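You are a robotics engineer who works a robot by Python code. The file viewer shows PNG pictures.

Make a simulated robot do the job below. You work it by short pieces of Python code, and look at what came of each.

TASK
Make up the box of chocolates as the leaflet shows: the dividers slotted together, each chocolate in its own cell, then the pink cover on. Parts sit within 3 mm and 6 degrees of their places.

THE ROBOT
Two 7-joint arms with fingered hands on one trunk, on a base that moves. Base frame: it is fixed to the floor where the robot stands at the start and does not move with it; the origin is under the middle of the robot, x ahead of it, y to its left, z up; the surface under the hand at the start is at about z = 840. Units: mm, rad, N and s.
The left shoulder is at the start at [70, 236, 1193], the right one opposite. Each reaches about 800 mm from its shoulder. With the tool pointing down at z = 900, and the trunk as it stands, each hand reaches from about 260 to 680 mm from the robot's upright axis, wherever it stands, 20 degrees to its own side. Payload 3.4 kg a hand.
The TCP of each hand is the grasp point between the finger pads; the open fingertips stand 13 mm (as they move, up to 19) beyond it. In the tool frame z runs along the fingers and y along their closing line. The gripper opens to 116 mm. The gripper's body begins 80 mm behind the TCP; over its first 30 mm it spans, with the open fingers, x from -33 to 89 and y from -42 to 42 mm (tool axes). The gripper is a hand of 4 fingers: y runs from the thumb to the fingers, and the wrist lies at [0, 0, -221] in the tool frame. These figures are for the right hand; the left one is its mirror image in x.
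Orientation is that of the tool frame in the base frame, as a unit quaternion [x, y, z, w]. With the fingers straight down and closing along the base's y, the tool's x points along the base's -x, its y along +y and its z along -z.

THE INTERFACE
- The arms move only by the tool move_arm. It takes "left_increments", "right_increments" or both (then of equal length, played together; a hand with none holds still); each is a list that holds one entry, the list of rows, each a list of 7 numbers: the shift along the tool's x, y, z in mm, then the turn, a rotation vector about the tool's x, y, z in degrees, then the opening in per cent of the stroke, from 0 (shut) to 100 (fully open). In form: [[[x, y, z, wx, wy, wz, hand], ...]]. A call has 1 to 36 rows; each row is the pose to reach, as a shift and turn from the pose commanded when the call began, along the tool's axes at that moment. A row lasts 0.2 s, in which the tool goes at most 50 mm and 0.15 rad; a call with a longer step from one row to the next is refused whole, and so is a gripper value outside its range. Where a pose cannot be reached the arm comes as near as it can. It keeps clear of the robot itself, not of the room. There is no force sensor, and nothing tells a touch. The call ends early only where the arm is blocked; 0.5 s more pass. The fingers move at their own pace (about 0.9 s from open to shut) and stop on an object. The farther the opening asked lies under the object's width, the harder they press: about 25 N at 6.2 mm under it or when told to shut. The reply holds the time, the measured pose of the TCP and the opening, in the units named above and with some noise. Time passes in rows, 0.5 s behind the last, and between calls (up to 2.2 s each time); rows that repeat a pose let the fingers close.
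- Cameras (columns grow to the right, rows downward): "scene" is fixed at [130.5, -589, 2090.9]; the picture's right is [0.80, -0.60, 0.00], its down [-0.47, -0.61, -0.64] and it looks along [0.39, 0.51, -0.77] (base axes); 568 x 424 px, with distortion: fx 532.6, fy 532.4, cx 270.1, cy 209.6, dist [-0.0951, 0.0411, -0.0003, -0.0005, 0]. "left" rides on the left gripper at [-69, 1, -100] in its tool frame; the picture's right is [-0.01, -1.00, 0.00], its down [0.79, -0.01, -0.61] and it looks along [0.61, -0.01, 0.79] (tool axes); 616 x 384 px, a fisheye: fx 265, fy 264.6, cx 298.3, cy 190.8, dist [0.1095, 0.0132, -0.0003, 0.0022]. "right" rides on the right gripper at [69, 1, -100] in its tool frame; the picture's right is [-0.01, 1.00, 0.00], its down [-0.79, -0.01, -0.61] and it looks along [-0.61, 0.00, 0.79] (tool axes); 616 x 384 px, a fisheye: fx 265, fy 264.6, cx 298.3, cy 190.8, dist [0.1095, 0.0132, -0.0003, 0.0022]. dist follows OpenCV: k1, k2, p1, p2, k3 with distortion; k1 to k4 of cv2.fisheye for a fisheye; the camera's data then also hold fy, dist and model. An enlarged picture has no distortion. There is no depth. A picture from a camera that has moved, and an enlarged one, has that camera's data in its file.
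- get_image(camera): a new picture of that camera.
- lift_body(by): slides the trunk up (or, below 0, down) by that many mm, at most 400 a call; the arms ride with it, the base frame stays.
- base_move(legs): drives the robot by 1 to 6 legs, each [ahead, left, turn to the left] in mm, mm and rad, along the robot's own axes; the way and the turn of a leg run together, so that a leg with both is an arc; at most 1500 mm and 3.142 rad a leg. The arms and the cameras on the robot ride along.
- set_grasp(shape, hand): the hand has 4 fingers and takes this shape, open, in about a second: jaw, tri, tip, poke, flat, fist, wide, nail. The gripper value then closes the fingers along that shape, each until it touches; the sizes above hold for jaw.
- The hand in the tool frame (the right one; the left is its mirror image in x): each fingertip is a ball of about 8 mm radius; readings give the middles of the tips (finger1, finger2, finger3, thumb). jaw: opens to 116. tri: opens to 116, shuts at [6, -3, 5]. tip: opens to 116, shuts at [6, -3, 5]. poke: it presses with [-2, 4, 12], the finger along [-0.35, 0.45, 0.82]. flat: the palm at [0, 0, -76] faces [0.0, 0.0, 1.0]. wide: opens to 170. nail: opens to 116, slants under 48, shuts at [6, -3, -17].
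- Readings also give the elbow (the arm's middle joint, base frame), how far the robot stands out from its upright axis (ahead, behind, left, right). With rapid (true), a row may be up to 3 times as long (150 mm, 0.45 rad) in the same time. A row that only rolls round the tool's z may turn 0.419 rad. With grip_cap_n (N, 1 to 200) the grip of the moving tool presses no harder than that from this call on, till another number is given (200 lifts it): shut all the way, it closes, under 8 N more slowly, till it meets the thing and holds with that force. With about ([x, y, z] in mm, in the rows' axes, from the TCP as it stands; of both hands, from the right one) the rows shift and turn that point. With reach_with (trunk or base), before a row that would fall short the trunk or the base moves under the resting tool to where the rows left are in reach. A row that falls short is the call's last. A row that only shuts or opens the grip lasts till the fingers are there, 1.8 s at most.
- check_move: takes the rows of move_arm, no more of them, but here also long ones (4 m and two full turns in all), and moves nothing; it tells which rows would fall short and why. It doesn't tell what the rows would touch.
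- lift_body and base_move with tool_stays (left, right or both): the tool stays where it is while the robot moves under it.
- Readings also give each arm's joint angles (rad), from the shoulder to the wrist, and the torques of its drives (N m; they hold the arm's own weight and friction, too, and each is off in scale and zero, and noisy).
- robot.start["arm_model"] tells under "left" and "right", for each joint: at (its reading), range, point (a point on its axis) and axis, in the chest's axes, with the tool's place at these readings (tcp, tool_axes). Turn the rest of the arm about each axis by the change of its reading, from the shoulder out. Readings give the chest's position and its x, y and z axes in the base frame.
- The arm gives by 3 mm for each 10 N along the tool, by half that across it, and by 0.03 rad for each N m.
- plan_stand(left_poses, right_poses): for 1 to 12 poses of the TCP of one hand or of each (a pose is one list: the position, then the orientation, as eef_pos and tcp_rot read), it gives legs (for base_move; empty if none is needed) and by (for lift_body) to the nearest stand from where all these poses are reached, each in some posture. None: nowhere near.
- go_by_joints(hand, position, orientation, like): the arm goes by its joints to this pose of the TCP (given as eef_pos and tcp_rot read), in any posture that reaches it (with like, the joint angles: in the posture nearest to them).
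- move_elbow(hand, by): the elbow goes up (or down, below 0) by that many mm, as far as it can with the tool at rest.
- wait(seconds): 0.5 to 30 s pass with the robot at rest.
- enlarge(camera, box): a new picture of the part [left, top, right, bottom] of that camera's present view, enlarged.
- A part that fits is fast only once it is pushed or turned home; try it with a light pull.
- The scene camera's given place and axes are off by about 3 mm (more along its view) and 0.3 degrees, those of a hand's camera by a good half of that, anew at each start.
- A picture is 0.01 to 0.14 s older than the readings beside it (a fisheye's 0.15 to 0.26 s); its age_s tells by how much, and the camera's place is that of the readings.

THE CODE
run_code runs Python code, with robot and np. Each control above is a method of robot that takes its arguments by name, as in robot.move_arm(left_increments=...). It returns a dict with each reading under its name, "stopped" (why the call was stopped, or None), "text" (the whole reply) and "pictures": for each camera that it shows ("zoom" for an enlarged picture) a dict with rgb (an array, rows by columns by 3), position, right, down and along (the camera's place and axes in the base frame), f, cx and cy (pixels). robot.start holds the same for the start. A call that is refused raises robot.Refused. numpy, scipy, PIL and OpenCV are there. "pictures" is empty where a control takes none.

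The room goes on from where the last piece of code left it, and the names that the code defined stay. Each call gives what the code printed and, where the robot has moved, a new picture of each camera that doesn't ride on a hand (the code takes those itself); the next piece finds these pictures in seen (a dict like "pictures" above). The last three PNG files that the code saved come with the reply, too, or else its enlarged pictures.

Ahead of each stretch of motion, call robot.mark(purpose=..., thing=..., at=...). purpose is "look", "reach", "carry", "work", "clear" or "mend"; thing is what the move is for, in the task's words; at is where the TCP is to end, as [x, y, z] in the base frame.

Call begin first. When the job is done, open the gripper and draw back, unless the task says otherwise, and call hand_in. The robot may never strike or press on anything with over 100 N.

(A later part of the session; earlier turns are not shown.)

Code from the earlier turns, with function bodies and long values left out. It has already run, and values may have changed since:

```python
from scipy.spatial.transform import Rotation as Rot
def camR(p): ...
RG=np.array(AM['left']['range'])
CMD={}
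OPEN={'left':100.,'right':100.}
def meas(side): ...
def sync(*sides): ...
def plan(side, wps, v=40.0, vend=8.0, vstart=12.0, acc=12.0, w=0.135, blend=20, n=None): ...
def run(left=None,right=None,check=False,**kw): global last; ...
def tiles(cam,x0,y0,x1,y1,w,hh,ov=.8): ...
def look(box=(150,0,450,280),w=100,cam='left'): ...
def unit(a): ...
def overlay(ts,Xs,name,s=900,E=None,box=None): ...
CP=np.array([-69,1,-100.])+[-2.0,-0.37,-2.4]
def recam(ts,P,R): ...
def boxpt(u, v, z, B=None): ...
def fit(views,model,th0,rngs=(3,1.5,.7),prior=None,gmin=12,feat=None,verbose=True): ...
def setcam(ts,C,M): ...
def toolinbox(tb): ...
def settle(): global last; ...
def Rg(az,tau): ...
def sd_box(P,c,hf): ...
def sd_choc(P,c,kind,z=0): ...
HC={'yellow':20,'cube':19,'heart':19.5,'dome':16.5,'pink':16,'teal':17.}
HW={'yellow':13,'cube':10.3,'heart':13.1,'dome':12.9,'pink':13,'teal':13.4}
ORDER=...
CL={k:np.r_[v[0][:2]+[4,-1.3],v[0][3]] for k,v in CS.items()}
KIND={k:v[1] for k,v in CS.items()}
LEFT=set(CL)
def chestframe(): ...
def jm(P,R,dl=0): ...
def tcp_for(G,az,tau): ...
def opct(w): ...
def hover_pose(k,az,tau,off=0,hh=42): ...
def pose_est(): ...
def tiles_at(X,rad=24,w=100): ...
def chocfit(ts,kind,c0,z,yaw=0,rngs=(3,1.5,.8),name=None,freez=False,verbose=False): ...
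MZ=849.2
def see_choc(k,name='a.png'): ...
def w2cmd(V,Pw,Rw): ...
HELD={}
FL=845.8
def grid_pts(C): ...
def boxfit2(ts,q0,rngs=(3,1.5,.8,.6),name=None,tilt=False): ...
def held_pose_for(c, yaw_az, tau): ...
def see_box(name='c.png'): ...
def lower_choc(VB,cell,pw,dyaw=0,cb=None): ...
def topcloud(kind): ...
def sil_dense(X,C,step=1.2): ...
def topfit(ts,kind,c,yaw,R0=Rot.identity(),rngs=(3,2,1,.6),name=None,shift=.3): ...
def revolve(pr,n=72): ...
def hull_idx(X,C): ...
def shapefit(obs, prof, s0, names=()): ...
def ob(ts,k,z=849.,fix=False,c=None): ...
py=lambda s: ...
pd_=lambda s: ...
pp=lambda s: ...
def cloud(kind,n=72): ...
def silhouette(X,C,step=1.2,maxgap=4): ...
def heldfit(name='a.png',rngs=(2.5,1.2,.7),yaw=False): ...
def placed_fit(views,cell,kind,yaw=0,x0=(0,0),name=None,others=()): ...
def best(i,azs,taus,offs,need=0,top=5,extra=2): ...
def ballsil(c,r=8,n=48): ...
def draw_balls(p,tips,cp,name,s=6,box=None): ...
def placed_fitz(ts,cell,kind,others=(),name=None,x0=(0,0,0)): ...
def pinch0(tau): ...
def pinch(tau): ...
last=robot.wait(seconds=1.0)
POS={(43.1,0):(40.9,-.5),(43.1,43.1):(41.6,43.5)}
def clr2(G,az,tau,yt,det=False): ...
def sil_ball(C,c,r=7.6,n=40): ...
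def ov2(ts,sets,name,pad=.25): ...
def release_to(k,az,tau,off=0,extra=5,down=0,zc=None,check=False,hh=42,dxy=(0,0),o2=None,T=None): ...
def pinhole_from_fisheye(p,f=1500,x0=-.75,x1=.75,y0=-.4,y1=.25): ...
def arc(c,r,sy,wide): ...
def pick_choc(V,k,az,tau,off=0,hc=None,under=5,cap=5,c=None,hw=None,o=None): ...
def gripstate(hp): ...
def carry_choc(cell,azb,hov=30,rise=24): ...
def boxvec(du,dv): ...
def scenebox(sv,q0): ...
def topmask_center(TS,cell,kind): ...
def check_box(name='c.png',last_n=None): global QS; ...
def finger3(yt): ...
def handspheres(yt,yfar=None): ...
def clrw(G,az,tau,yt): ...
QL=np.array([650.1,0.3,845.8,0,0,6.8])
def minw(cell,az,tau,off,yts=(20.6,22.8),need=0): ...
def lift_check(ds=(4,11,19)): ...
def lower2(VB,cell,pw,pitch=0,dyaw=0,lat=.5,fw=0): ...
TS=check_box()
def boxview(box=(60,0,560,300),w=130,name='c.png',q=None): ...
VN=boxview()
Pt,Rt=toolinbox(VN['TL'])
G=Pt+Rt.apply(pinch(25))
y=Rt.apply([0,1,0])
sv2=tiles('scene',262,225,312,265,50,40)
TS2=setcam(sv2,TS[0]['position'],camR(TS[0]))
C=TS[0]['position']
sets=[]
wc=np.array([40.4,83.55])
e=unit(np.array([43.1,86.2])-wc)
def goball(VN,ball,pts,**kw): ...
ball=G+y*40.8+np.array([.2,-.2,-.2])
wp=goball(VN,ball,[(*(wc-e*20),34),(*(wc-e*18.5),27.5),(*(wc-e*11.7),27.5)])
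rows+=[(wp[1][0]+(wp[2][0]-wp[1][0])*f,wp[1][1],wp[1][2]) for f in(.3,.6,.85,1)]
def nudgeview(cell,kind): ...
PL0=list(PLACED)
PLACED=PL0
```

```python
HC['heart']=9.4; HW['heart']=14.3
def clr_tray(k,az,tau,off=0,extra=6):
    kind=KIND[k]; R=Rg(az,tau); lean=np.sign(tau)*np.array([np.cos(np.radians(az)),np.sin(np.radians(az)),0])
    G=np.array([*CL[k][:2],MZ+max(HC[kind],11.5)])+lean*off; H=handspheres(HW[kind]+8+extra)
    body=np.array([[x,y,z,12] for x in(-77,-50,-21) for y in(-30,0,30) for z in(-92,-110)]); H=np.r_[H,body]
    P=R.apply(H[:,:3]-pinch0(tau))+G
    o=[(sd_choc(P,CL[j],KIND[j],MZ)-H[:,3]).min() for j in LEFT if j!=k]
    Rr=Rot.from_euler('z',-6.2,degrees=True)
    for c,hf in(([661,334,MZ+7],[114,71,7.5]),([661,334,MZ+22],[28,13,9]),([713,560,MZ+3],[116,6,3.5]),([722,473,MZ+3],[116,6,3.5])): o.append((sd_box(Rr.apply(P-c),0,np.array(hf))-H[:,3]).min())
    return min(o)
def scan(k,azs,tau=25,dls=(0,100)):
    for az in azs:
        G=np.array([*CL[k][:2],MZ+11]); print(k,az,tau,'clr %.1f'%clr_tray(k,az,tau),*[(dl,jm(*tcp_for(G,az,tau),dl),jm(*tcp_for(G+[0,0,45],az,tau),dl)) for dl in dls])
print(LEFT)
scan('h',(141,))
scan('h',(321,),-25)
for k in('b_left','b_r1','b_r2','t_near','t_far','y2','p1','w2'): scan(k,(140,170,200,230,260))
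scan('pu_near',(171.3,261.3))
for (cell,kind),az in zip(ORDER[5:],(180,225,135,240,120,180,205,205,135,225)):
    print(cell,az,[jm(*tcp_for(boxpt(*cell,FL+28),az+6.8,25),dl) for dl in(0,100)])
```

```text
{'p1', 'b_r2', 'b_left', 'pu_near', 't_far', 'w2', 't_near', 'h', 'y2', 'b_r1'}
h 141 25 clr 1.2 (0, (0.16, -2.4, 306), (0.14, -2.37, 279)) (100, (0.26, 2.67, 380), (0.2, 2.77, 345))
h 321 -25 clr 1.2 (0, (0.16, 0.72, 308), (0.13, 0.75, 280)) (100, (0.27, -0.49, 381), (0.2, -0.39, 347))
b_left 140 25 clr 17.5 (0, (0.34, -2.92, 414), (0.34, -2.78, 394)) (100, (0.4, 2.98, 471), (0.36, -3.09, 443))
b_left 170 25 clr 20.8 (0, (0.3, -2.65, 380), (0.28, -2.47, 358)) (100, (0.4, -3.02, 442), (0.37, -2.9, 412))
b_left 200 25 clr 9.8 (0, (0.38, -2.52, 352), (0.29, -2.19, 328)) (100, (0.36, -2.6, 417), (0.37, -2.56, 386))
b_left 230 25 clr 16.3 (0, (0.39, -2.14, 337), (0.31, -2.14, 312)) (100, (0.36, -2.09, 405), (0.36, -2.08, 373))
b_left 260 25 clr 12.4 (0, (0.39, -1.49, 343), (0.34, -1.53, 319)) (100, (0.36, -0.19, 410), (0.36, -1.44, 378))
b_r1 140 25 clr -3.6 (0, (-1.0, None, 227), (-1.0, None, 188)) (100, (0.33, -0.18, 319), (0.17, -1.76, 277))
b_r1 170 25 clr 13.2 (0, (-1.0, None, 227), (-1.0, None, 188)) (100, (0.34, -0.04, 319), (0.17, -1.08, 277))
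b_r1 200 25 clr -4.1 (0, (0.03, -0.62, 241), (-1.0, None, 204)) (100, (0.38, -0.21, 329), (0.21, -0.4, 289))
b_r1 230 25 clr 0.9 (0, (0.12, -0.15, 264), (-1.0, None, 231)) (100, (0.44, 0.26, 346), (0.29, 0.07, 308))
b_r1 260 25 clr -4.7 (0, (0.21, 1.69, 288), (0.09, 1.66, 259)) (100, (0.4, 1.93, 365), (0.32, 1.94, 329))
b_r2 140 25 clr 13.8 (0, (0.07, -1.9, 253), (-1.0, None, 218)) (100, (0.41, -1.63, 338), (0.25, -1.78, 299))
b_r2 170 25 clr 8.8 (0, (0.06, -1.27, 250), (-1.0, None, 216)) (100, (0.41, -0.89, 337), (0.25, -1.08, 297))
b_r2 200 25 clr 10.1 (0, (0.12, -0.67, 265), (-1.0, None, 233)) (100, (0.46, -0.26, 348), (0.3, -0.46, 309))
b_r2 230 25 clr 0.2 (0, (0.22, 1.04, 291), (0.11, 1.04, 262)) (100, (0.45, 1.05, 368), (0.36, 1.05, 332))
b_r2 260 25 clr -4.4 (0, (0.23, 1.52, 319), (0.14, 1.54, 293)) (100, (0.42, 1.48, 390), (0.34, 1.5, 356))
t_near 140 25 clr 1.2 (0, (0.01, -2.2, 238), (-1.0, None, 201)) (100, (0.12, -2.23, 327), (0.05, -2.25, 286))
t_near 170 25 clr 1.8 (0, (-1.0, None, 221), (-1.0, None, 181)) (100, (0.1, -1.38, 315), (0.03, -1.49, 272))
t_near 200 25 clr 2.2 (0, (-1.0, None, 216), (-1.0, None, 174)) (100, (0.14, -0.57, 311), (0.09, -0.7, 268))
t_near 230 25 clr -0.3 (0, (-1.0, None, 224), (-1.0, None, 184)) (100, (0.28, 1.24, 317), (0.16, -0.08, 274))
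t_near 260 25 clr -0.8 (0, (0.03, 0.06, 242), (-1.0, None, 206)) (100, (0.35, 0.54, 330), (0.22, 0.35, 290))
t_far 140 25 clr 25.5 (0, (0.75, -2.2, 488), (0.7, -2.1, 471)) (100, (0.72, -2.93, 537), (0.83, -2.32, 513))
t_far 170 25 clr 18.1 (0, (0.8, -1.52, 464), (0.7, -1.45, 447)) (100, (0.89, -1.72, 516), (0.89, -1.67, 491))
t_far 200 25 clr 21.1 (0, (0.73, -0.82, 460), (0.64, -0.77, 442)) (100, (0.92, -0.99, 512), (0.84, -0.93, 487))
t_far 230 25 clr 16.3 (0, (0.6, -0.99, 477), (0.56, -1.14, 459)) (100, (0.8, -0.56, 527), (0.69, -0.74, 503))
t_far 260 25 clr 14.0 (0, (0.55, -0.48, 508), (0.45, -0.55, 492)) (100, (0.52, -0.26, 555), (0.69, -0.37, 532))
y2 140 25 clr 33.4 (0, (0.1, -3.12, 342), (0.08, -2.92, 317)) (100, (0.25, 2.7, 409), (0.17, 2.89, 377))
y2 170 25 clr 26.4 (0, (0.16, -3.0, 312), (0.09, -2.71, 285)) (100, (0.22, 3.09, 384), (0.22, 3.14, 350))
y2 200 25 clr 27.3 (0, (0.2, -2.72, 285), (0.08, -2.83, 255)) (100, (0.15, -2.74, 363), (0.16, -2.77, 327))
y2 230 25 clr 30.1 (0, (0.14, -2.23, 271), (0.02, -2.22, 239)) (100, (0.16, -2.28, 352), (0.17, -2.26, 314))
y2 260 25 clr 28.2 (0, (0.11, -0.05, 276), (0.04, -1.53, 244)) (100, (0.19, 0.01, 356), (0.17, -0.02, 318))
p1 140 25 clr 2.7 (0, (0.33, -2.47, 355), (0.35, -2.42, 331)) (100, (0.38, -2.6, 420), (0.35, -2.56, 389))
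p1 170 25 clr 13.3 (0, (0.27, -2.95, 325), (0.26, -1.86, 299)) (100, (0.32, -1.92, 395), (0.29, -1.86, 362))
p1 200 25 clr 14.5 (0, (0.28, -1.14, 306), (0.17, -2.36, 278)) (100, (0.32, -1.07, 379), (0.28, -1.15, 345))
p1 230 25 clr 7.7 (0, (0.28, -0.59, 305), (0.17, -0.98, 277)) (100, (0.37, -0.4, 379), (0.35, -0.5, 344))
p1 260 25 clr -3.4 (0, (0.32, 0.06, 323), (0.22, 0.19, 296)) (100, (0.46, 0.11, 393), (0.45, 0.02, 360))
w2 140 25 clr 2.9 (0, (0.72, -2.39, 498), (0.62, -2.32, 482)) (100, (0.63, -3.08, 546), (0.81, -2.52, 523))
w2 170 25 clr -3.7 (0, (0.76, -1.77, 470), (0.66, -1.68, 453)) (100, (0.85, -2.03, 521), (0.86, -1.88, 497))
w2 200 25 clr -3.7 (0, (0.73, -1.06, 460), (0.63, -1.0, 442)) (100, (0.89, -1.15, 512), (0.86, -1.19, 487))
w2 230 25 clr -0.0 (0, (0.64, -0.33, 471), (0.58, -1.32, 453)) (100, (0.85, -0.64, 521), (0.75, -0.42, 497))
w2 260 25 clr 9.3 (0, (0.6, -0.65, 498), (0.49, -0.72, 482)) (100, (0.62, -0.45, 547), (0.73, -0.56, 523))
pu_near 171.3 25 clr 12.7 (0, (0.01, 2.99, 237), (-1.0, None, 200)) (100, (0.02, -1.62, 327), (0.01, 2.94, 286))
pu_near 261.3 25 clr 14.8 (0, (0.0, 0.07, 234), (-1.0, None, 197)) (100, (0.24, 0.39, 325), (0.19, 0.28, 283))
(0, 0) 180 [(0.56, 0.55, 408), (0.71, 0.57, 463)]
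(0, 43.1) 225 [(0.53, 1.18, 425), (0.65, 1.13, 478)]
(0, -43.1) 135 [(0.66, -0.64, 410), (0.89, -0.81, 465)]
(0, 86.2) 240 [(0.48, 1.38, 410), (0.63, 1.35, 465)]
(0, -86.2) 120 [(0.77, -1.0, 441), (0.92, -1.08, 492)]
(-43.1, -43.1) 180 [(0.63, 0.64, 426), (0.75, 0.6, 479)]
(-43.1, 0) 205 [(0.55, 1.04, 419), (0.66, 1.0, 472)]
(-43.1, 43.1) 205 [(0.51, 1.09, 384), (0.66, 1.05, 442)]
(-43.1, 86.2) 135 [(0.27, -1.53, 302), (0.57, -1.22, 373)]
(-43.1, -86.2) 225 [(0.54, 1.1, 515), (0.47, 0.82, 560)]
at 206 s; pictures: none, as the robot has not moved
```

```python
scan('h',range(111,232,15),dls=(100,130,155))
scan('pu_near',(171.3,261.3),dls=(130,155)); scan('y2',(200,230,260),dls=(130,155)); scan('t_near',(160,180,200,215,245),dls=(130,155)); scan('w2',(130,245,260),dls=(130,155)); scan('t_far',(130,170),dls=(130,155)); scan('b_r1',(160,170,180),dls=(130,155))
for (cell,kind),az in zip(ORDER[5:],(180,225,135,240,120,180,205,205,135,225)):
    print(cell,az,[jm(*tcp_for(boxpt(*cell,FL+28),az+6.8,25),dl) for dl in(130,155)])
print(RG)
```

```text
h 111 25 clr 3.2 (100, (0.31, -3.09, 404), (0.29, -3.01, 371)) (130, (0.35, -3.12, 426), (0.3, -3.07, 392)) (155, (0.39, 3.11, 446), (0.32, -3.08, 411))
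h 126 25 clr 1.2 (100, (0.27, -2.82, 392), (0.23, -2.75, 358)) (130, (0.32, 2.43, 416), (0.27, -2.8, 381)) (155, (0.33, -2.9, 436), (0.28, -2.84, 400))
h 141 25 clr 1.2 (100, (0.26, 2.67, 380), (0.2, 2.77, 345)) (130, (0.27, -2.56, 404), (0.26, 2.68, 368)) (155, (0.3, -2.61, 425), (0.26, 2.66, 388))
h 156 25 clr -2.0 (100, (0.21, -2.17, 369), (0.19, 2.94, 333)) (130, (0.24, -2.22, 393), (0.2, 2.91, 356)) (155, (0.26, -2.26, 415), (0.22, -2.19, 377))
h 171 25 clr -6.2 (100, (0.19, -1.77, 358), (0.12, -1.73, 321)) (130, (0.22, -1.8, 384), (0.17, -1.75, 346)) (155, (0.24, -1.83, 406), (0.21, -1.78, 367))
h 186 25 clr -7.2 (100, (0.17, -1.3, 350), (0.13, -1.38, 312)) (130, (0.22, -1.31, 376), (0.15, -1.39, 337)) (155, (0.26, -1.32, 399), (0.19, -1.3, 359))
h 201 25 clr -6.6 (100, (0.2, -0.92, 345), (0.14, -0.94, 306)) (130, (0.23, -0.91, 371), (0.18, -0.93, 332)) (155, (0.25, -0.8, 394), (0.22, -0.92, 354))
h 216 25 clr -5.2 (100, (0.23, -0.58, 343), (0.17, -0.61, 304)) (130, (0.25, -0.56, 369), (0.21, -0.59, 330)) (155, (0.29, -0.45, 392), (0.24, -0.57, 352))
h 231 25 clr -1.8 (100, (0.27, -0.28, 344), (0.22, -0.32, 305)) (130, (0.29, -0.26, 371), (0.26, -0.29, 331)) (155, (0.32, -0.16, 393), (0.28, -0.27, 353))
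pu_near 171.3 25 clr 12.7 (130, (0.09, -1.63, 355), (0.0, 2.91, 313)) (155, (0.12, -1.65, 378), (0.05, -1.62, 336))
pu_near 261.3 25 clr 14.8 (130, (0.29, 0.41, 353), (0.22, 0.37, 311)) (155, (0.3, 0.5, 376), (0.26, 0.39, 334))
y2 200 25 clr 27.3 (130, (0.16, -2.77, 388), (0.15, -2.73, 351)) (155, (0.18, -2.8, 410), (0.15, -2.75, 371))
y2 230 25 clr 30.1 (130, (0.15, -0.42, 378), (0.17, -2.27, 339)) (155, (0.2, -0.4, 400), (0.15, -2.28, 361))
y2 260 25 clr 28.2 (130, (0.23, 0.11, 381), (0.18, -0.0, 343)) (155, (0.28, 0.12, 403), (0.2, 0.09, 364))
t_near 160 25 clr 1.2 (130, (0.14, -1.65, 347), (0.07, -1.74, 304)) (155, (0.19, -1.67, 371), (0.1, -1.65, 328))
t_near 180 25 clr -0.4 (130, (0.16, -1.07, 342), (0.07, -1.09, 299)) (155, (0.19, -0.94, 366), (0.12, -1.08, 323))
t_near 200 25 clr 2.2 (130, (0.2, -0.54, 341), (0.11, -0.58, 297)) (155, (0.28, 0.73, 365), (0.16, -0.56, 321))
t_near 215 25 clr 1.2 (130, (0.36, 1.01, 342), (0.18, 1.07, 299)) (155, (0.42, 1.02, 366), (0.28, 1.08, 323))
t_near 245 25 clr -5.2 (130, (0.41, 1.26, 351), (0.29, 0.23, 309)) (155, (0.5, 1.27, 375), (0.37, 1.33, 332))
w2 130 25 clr 6.2 (130, (0.22, 3.02, 574), (0.6, 3.06, 549)) (155, (-1.0, None, 589), (0.43, 3.04, 562))
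w2 245 25 clr 5.5 (130, (0.59, -0.71, 550), (0.77, -0.59, 524)) (155, (0.38, -0.61, 566), (0.71, -0.77, 538))
w2 260 25 clr 9.3 (130, (0.41, -0.35, 564), (0.7, -0.49, 539)) (155, (0.02, -0.15, 579), (0.56, -0.42, 552))
t_far 130 25 clr 23.2 (130, (0.41, -3.12, 564), (0.7, -2.82, 539)) (155, (0.0, 3.14, 579), (0.56, -3.1, 552))
t_far 170 25 clr 18.1 (130, (0.74, -2.04, 534), (0.92, -1.7, 507)) (155, (0.59, -2.37, 550), (0.85, -1.83, 522))
b_r1 160 25 clr 7.5 (130, (0.45, 0.05, 347), (0.27, -0.16, 304)) (155, (0.56, 0.08, 371), (0.37, -0.05, 328))
b_r1 170 25 clr 13.2 (130, (0.46, 0.07, 348), (0.28, -0.88, 305)) (155, (0.56, 0.17, 372), (0.38, -0.03, 329))
b_r1 180 25 clr 6.5 (130, (0.47, 0.15, 350), (0.29, -0.67, 307)) (155, (0.57, 0.25, 374), (0.39, -0.02, 331))
(0, 0) 180 [(0.76, 0.38, 482), (0.82, 0.38, 499)]
(0, 43.1) 225 [(0.7, 1.11, 497), (0.75, 1.08, 513)]
(0, -43.1) 135 [(0.91, -0.75, 484), (0.91, -0.7, 501)]
(0, 86.2) 240 [(0.69, 1.33, 484), (0.72, 1.3, 501)]
(0, -86.2) 120 [(0.91, -1.0, 511), (0.81, -1.12, 527)]
(-43.1, -43.1) 180 [(0.8, 0.56, 497), (0.85, 0.55, 514)]
(-43.1, 0) 205 [(0.7, 0.95, 491), (0.75, 0.93, 508)]
(-43.1, 43.1) 205 [(0.68, 1.0, 462), (0.74, 0.99, 480)]
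(-43.1, 86.2) 135 [(0.68, -1.14, 396), (0.78, -0.98, 417)]
(-43.1, -86.2) 225 [(0.16, 0.5, 576), (-1.0, None, 590)]
[[-1.15  2.97]
 [-0.4   2.57]
 [-2.57  2.57]
 [ 0.03  2.51]
 [-2.86  2.86]
 [-2.01  2.01]
 [-3.    3.  ]]
at 206 s; pictures: none, as the robot has not moved
```

```python
robot.mark(purpose='clear',thing='white chocolate',at=[708,98,1008])
P,R=CMD['left']; d=np.r_[boxvec(*(-e)),0]
run([(P+d*2+[0,0,3],R,OPEN['left']),(P+d*4+[0,0,10],R,OPEN['left'])])
last=robot.lift_body(by=115); print(last['stopped'],last['chest position'],last['left_eef_pos'],last['right_eef_pos']); sync()
T,Rt=hover_pose('h',141,25,1,44); o2=opct(36); P,R=CMD['left']
rows=plan('left',[(T+[8,-25,22],Rt,o2),(T,Rt,o2)],vstart=10,vend=5,blend=16)
run(rows,check=True)
```

```text
left t 207.2 P [707.9  98.6 891.3] dP [-1.15 -0.88 -1.13] az 141.6 dR [0.14, -0.0, -0.17] open 65.9 q [-0.23, 0.41, 0.25, 2.05, 0.39, -1.45, -1.38] elb [433.0, 375.0, 1027.0] chz 1273.3
None [135.3, 187.7, 1386.3] [708.6, 100.3, 1006.8] [357.6, -71.5, 1073.2]
every row is in reach
left fingertips at the last pose, as now bent (base frame): [[524.0, 389.0, 890.0], [551.0, 369.0, 907.0], [602.0, 431.0, 906.0], [576.0, 452.0, 890.0]]
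at 209 s; pictures: scene
```

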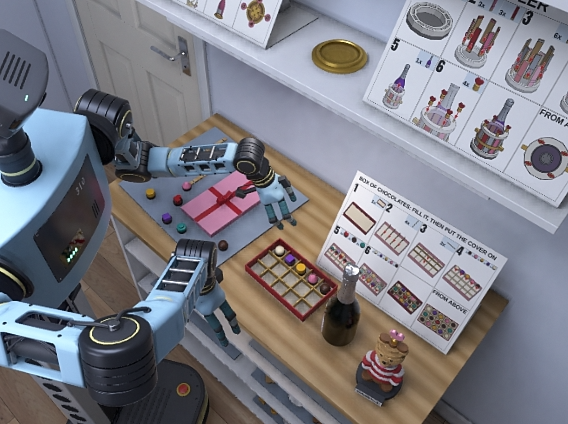

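```python
robot.mark(purpose='reach',thing='heart chocolate',at=(T-[0,0,33]).tolist())
run(rows)
TS=check_box()
V=see_choc('h')
```

```text
left t 212.2 P [562.3 411.9 902.1] dP [ 0.39 -1.34 -0.87] az 141.0 dR [-0.29, 0.1, -0.09] open 36.1 q [-1.02, -0.12, 0.86, 1.98, 1.06, -0.9, -2.44] elb [208.0, 451.0, 1230.0] chz 1388.7
scene box [647.46  -0.06 841.61  -0.07   0.15   6.81] 371 400
yellow [43.  0.] off [-2.22  0.92] |2.4|  58 58
cube [43. 43.] off [-1.86  0.5 ] |1.9| yaw 2.0 65 92
pink [ 43. -43.] off [-0.09 -0.25] |0.3|  58 60
dome [43. 86.] off [0.28 0.19] |0.3|  58 58
dome [ 43. -86.] off [ 1.52 -0.77] |1.7|  60 62
h fit [547.81 428.54 849.2  139.12] free z [547.07 428.98 850.54 138.8 ] 73 95 expected [548.42 424.13 140.88]
at 213 s; pictures: scene, c.png, a.png
```

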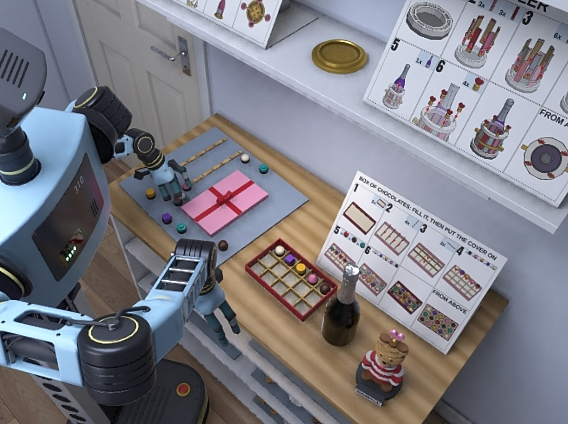

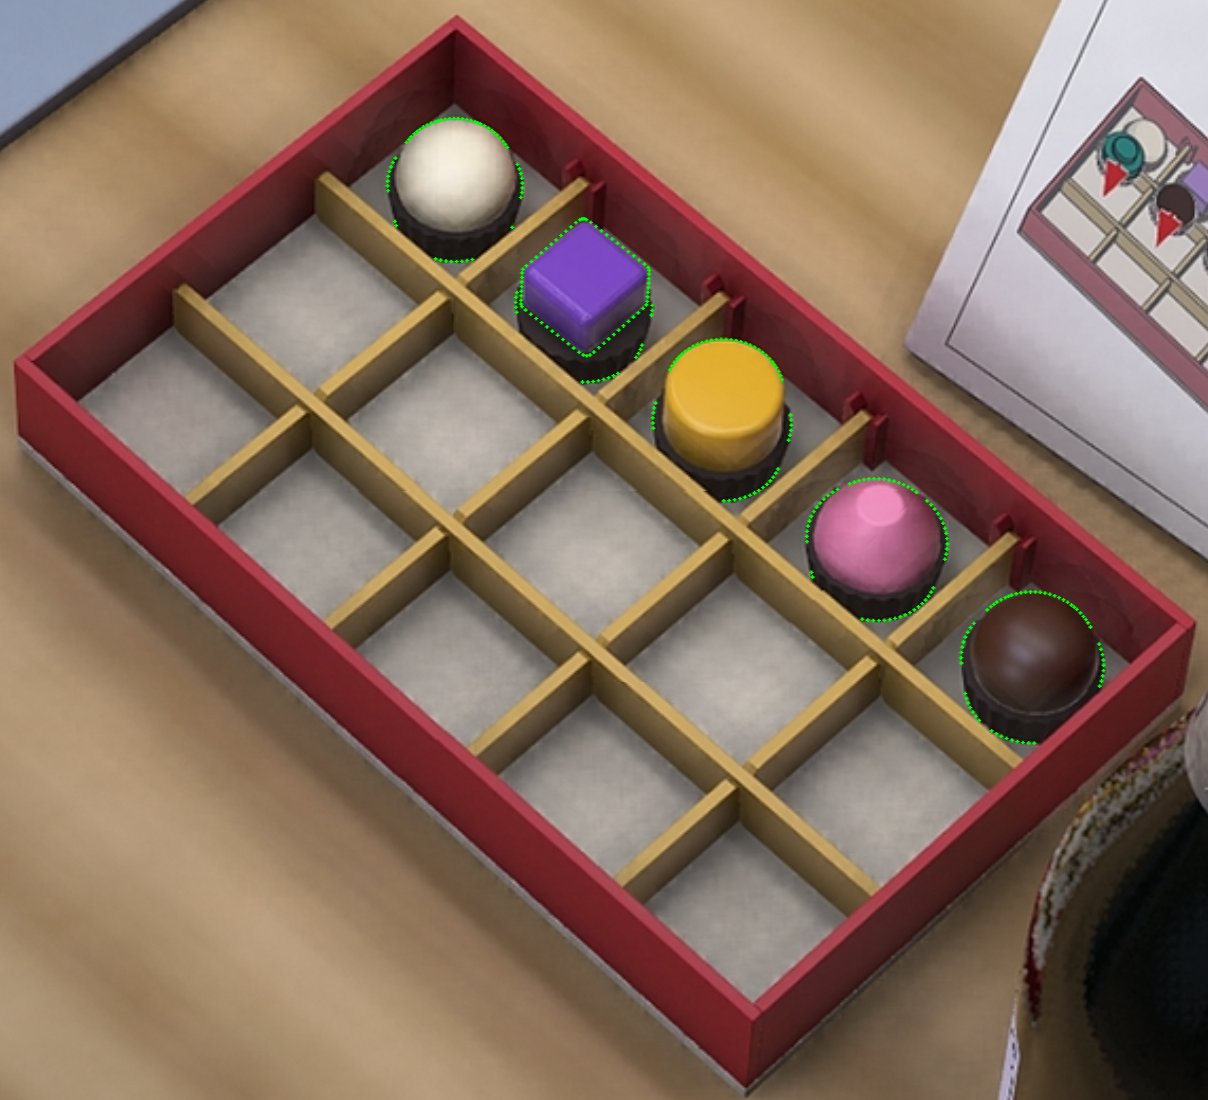

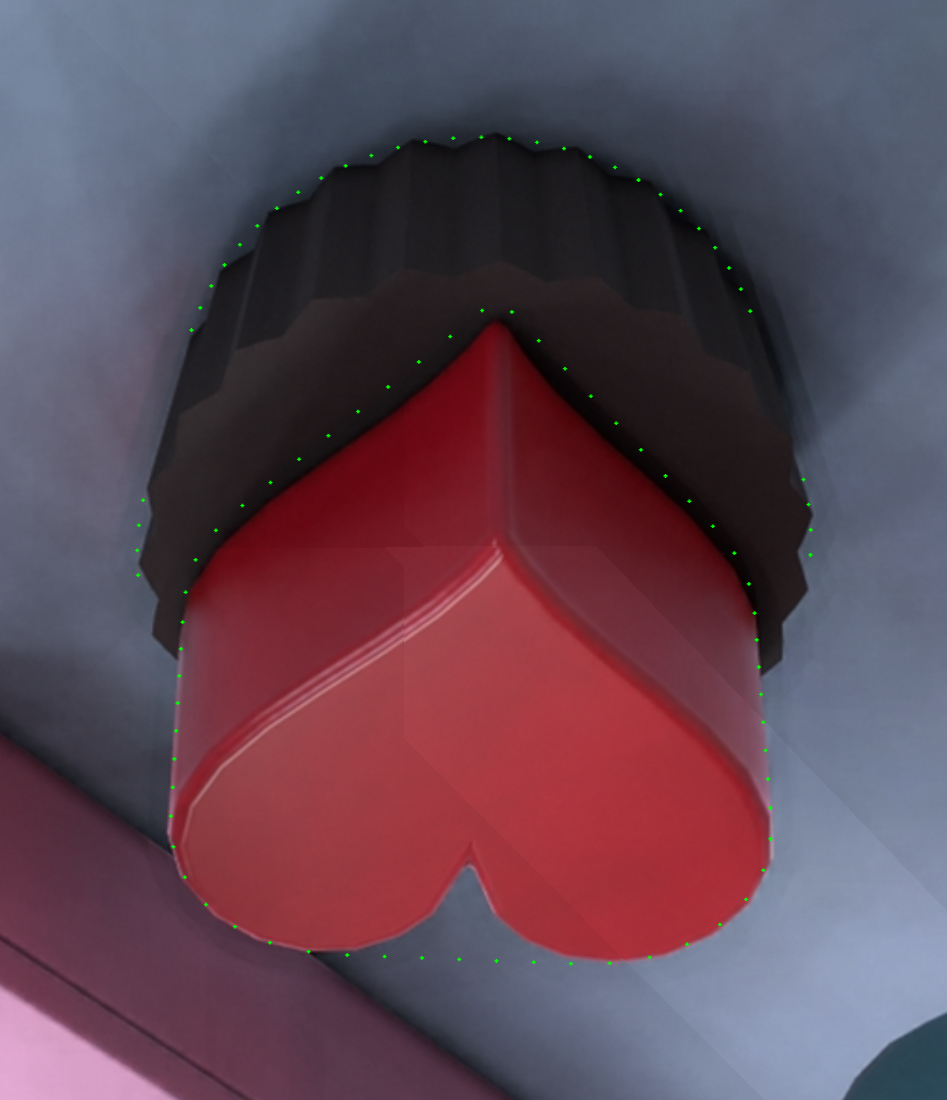

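```python
pick_choc(V,'h',138.8,28,off=1.0,hc=9.6,under=4.5,cap=5)
(hp,hR),Vh=heldfit('b.png'); gripstate(hp); HELD['p']=hp
if lift_check():
    carry_choc((0,0),180,hov=30,rise=14)
    VB=see_box()
```

```text
left t 214.9 P [559.6 417.6 872.1] dP [ 0.13 -1.85  0.42] az 139.2 dR [-0.02, 0.1, 0.41] open 27.1 q [-0.98, -0.1, 0.83, 1.83, 1.18, -0.81, -2.64] elb [219.0, 447.0, 1220.0] chz 1388.7
[[-19.3, 21.8, 4.6], [18.8, 16.7, 2.8], [19.2, -18.9, 2.7], [-18.8, -20.6, 3.6]]
n 94 inl 62 med 0.149
in-hand shift [-0.57  0.56  0.32  0.   -9.86] with pitch free [-1.1   0.9  -0.86 -4.95 -3.79]
chord 0.7 side -0.6 hc 10.2 near 21.200000000000003 far 17.799999999999997
left t 216.0 P [557.9 417.6 890.1] dP [-1.57 -1.85 -0.58] az 139.2 dR [-0.02, 0.1, 0.41] open 24.7 q [-1.02, -0.11, 0.85, 1.9, 1.18, -0.84, -2.6] elb [212.0, 451.0, 1233.0] chz 1388.7
n 95 inl 68 med 0.132
in-hand shift [ 0.77  0.19  0.41  0.   -2.16] with pitch free [ 0.8   0.22  0.28 -5.39 -0.76]
chord 1.5 side -0.7 hc 10.1 near 21.25 far 14.8
left t 220.3 P [666.3   2.8 895.9] dP [-0.27 -0.49 -0.76] az 187.0 dR [-0.38, -0.07, -0.05] open 24.0 q [0.08, -0.18, 0.1, 1.51, -0.58, -1.28, -0.58] elb [354.0, 218.0, 1122.0] chz 1387.1
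box [647.22   2.43 845.17   0.     0.     6.59] n 252 inl 221
n 91 inl 58 med 0.152
in-hand shift [-1.59  0.42 -4.85  0.   -3.95] with pitch free [-1.91  0.54 -5.41 -2.68 -2.46]
chocolate base in box [-0.84 -3.19 33.41] axis [-0.02  0.39 57.3 ] pinch [ 1.3  -1.98 40.01] [[-19.3, 21.8, 4.6], [19.4, 19.1, 4.1], [18.9, -19.3, 5.0], [-18.2, -20.6, 5.7]]
at 221 s; pictures: scene, b.png, c.png, a.png
```

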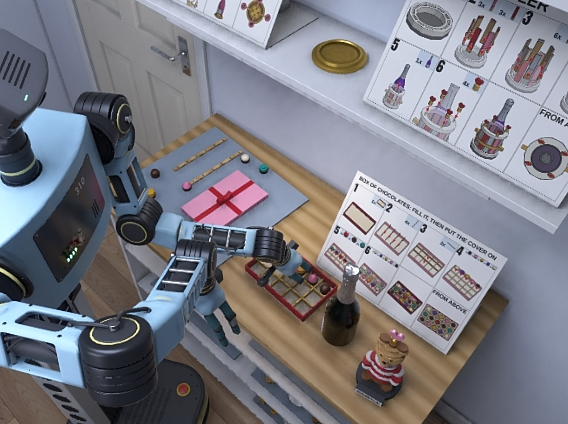

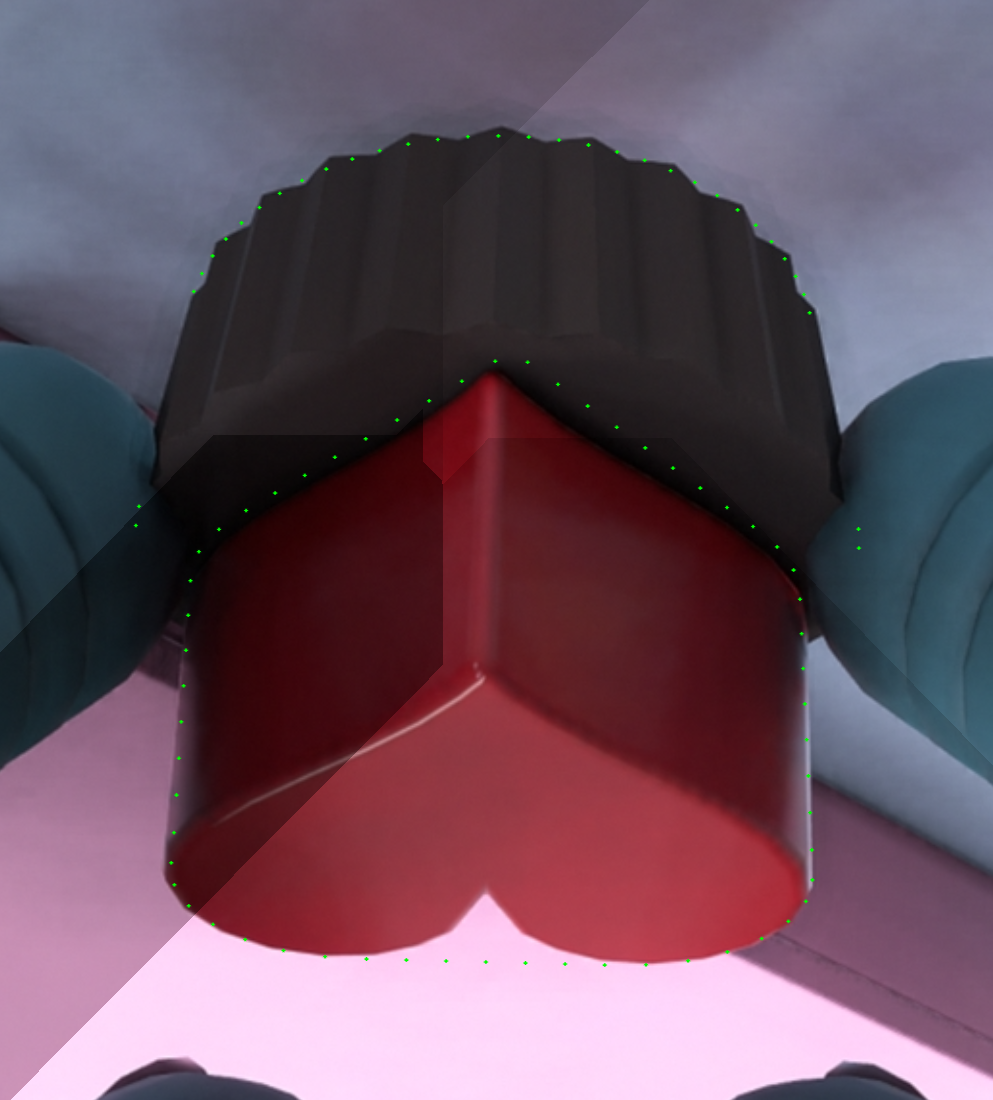

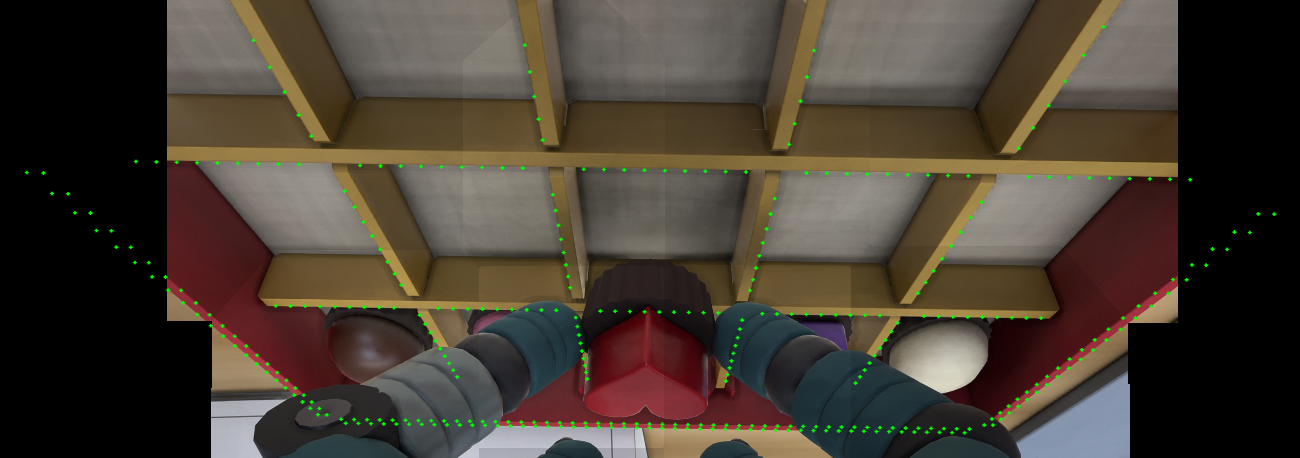

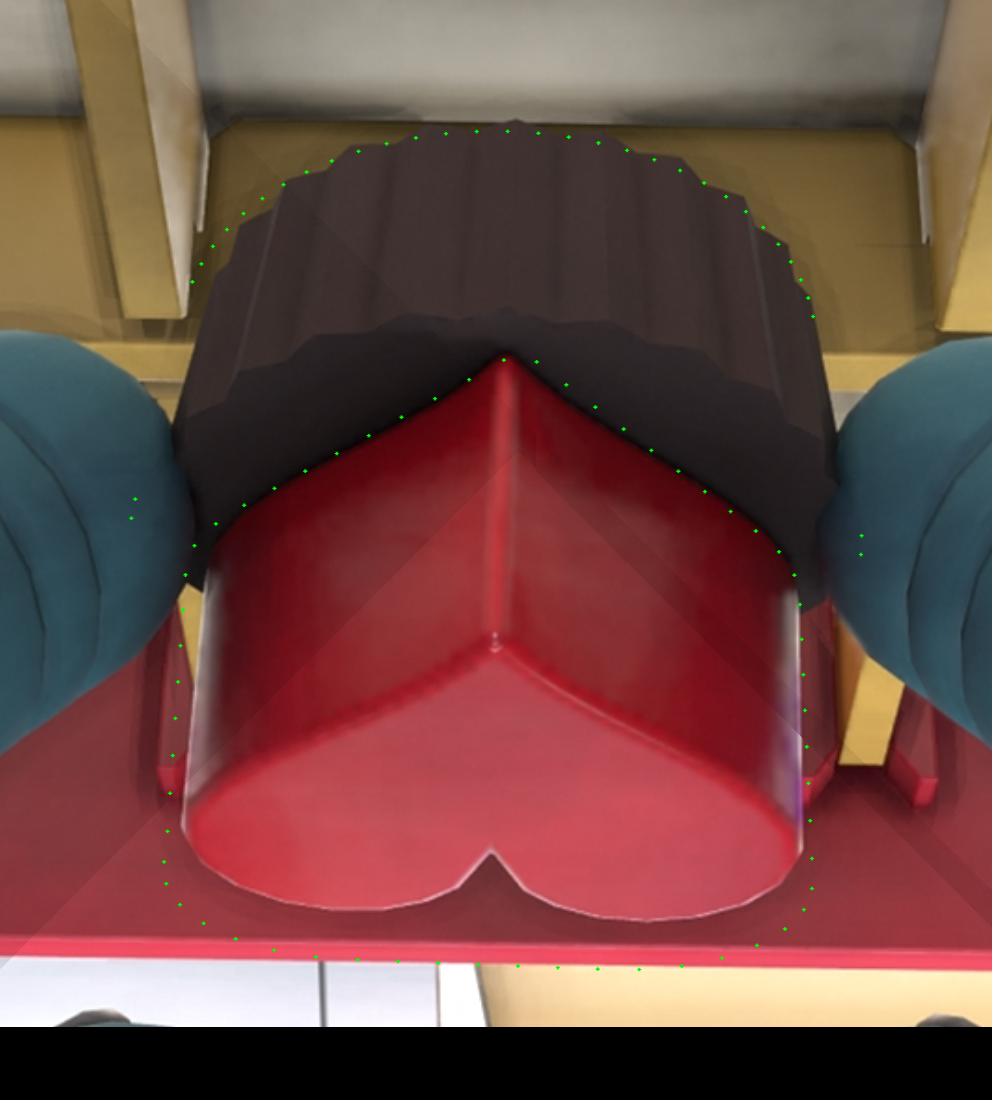

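```python
def heart_pts(hp_,Cb):
    sx,sy,x0,zt=hp_; t=np.radians(np.arange(-177,178,3.)); t=t[abs(np.sin(t))>.3]
    def cur(t): return np.c_[x0-sx*(13*np.cos(t)-5*np.cos(2*t)-2*np.cos(3*t)-np.cos(4*t)),sy*16*np.sin(t)**3]
    o=cur(t); T=unit(cur(t+1e-3)-o); N=np.c_[T[:,1],-T[:,0]]; N*=np.sign(np.mean((N*o).sum(1))); return o,T,N,t
def heart_model(hp_,Cb):
    o,T,N,t=heart_pts(hp_,Cb); f=(unit(Cb[:2]-o)*N).sum(1); a=abs(np.degrees(t))
    top=(f<-.15)&(a<100)&(a>22); bot=(f>.3)&(a>100)
    def build(h2):
        o,T,N,t=heart_pts(h2,Cb); T3=np.c_[T,np.zeros(len(T))]; X=[np.c_[o[top],np.full(top.sum(),h2[3])],np.c_[o[bot],np.full(bot.sum(),10.5)]]; TT=[T3[top],T3[bot]]
        for s in(-1,1):
            i=np.where((np.sign(t)==s)&(a>60)&(a<120))[0]; i=i[abs(f[i]).argmin()]; zs=np.linspace(14.5,22,6); X.append(np.c_[np.tile(o[i],(6,1)),zs]); TT.append(np.tile([0,0,1.],(6,1)))
        return np.concatenate(X),np.concatenate(TT)
    return build
def cup_sil(Cb):
    P,T=silhouette(cloud('heart'),Cb); k=P[:,2]<1; return P[k],T[k]
tv=V['tv']; C=tv[0]['position']; M=camR(tv[0]); th=V['c']; Cb=Rot.from_euler('z',-th[3],degrees=True).apply(C-th[:3])
HP0=np.array([.77,.82,-.3,24.2]); bl=heart_model(HP0,Cb); Pc,Tc=cup_sil(Cb)
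def m(x,k):
    X,T=bl(x[4:]); R=Rot.from_euler('z',x[3],degrees=True); return (R.apply(np.r_[X,Pc])+x[:3]-C)@M.T,R.apply(np.r_[T,Tc])@M.T
x0=np.r_[th,HP0]; overlay(tv,[m(x0,0)[0]],'b.png')
x,E=fit([tv],m,x0,(1.5,1,.6),prior=lambda t:(t-x0)*np.array([.05,.05,2,.02,1,1,.1,.5])); print(x); overlay(tv,[m(x,0)[0]],'a.png'); HP=x[4:]
```

```text
n 134 inl 124 med 0.031
[547.03 429.14 850.54 139.13   0.85   0.84  -0.85  22.81]
at 221 s; pictures: b.png, a.png
```

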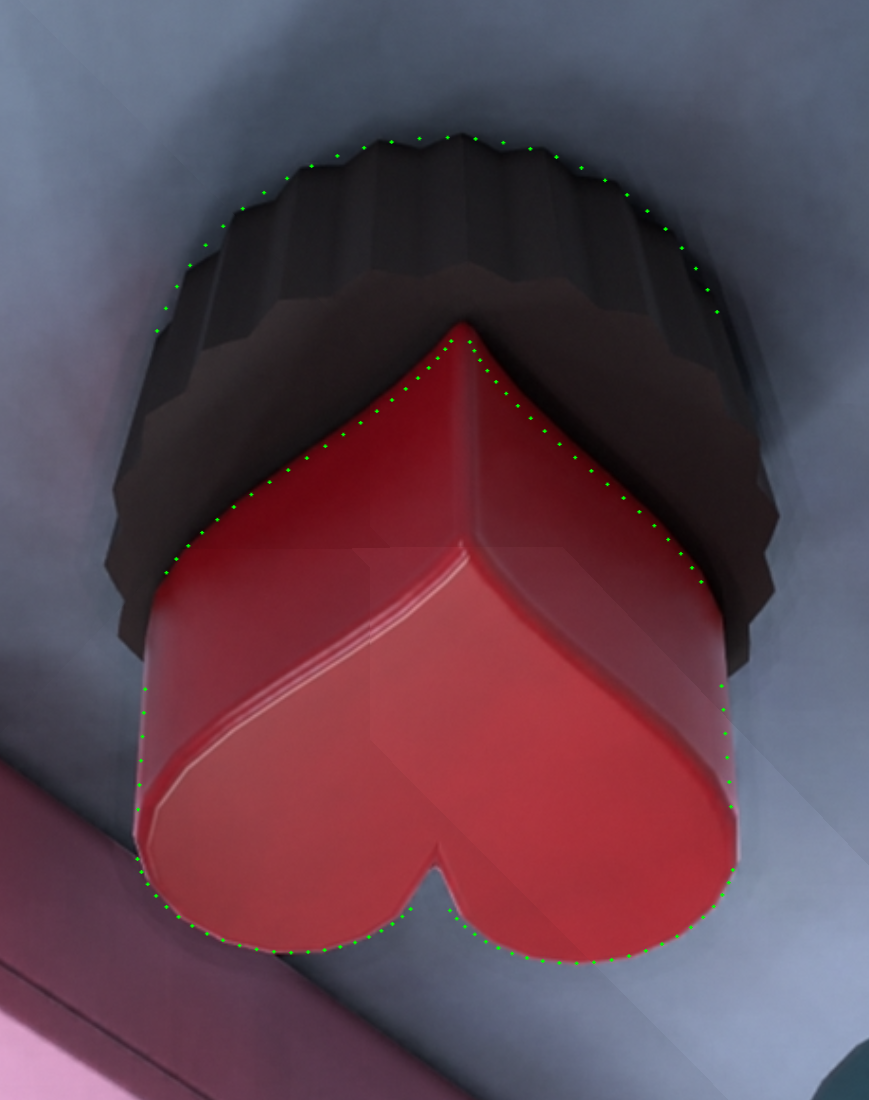

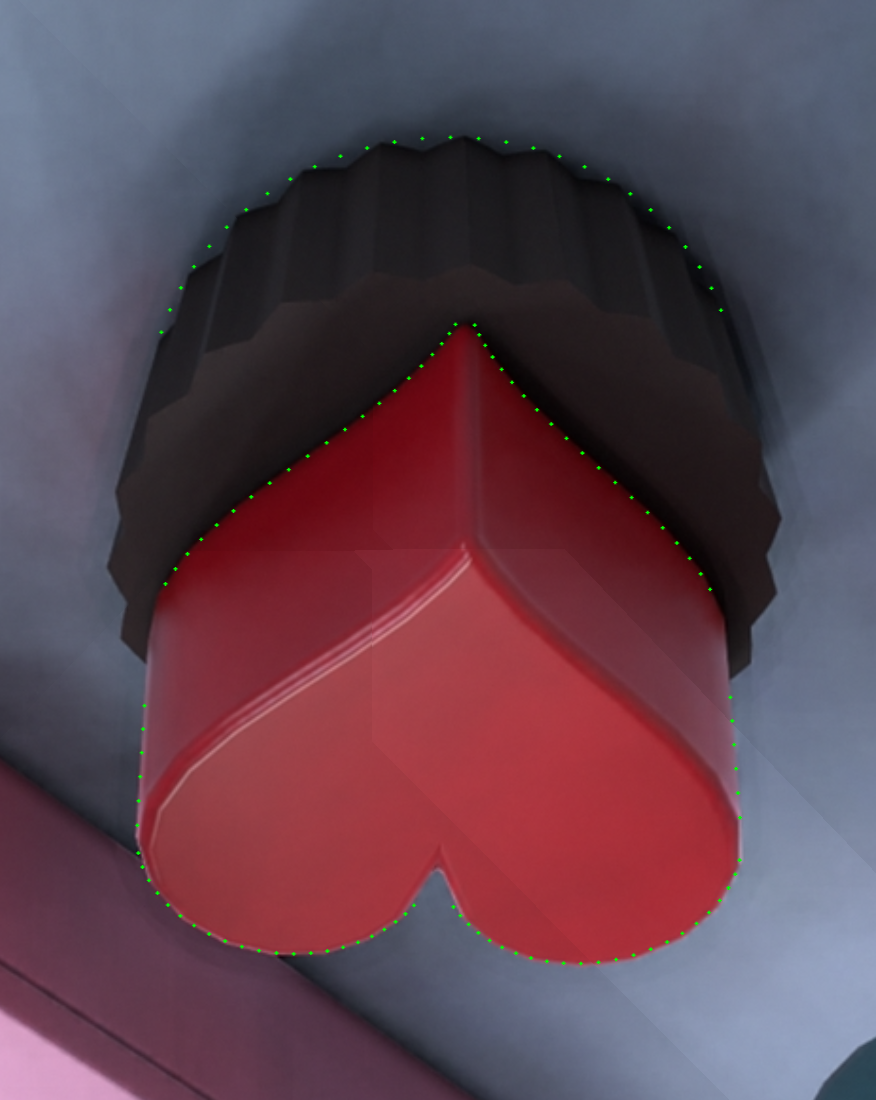

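```python
def heartheld(VB,name='a.png'):
    P,R=meas('left'); W=tiles_at(P+R.apply(HELD['p']),w=110); TL=VB['TL']; ts=setcam(W['ts'],TL[0]['position'],camR(TL[0])); Pt,Rt=toolinbox(TL)
    c0=Pt+Rt.apply(HELD['p']); R0=Rt*HELD['R']; C=ts[0]['position']; M=camR(ts[0]); Cb=R0.inv().apply(C-c0); X,T=heart_model(HP,Cb)(HP); Pc,Tc=cup_sil(Cb); X=np.r_[X,Pc]; T=np.r_[T,Tc]; piv=np.array([0,0,11.])
    def pose(x): Rr=Rot.from_rotvec(np.radians(x[3:]))*R0; return c0+R0.apply(piv)+x[:3]-Rr.apply(piv),Rr
    def m(x,k): p,Rr=pose(x); return (Rr.apply(X)+p-C)@M.T,Rr.apply(T)@M.T
    x,E=fit([ts],m,np.zeros(6),(1.3,1,.6),prior=lambda t:t*np.array([.05,.05,.05,.02,.02,.01])); overlay(ts,[m(x,0)[0]],name); p,Rr=pose(x); a=Rr.apply([1,0,0])
    print('shift',x,'centre',p+Rr.apply(piv),'axis',Rr.apply([0,0,57.3]),'yaw',np.degrees(np.arctan2(a[1],a[0]))%360); VB['cb']=p+Rr.apply(piv)-piv; return VB['cb'],Rr
cb,Rr=heartheld(VB)
```

```text
n 134 inl 122 med 0.057
shift [-0.33 -0.17  0.15  1.63 -1.11 -0.48] centre [ 2.5  -2.88 41.02] axis [-1.13 -1.24 57.28] yaw 179.6734464458246
at 221 s; pictures: a.png
```

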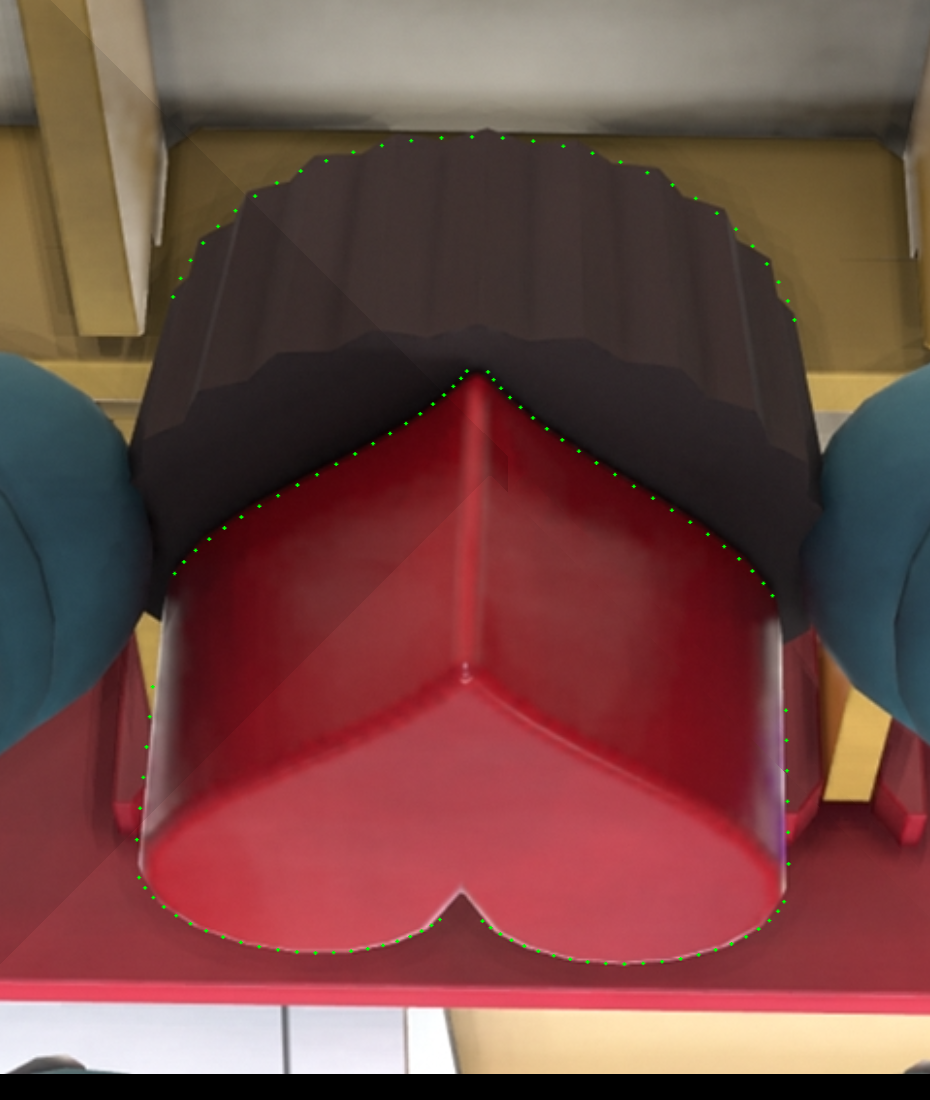

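```python
w=minw((0,0),180,28,1,(21.3,24),need=.4); print(w)
lower2(VB,(0,0),w,pitch=1,dyaw=.3,lat=.35)
def see_box2(name='c.png'):
    global QL
    settle(); V=look((110,0,500,300),130); q,TL=boxfit2(recam(V['ts'],*V['pose']),QL,name=name); V.update(TL=TL); Pt,Rt=toolinbox(TL); print('pinch',Pt+Rt.apply(pinch(HELD['tau']))); return V
VB2=see_box2(); cb,Rr=heartheld(VB2)
```

```text
24.0
tool z in box [ 0.47 -0.   -0.88] -> [ 0.45 -0.   -0.89]
left t 222.2 P [663.9   4.1 882.8] dP [-0.04 -1.66  2.42] az 187.5 dR [-0.11, -0.13, 0.29] open 24.1 q [0.08, -0.18, 0.1, 1.46, -0.58, -1.25, -0.56] elb [356.0, 213.0, 1121.0] chz 1388.5
box [648.39   1.14 846.18   0.     0.     6.52] n 233 inl 203
pinch [-1.93  0.78 26.48]
n 134 inl 121 med 0.064
shift [-0.28 -0.57  0.22  4.36 -0.31  0.02] centre [-0.65 -0.52 27.53] axis [ 0.57 -4.35 57.13] yaw 180.8695196054142
at 223 s; pictures: scene, c.png, a.png
```

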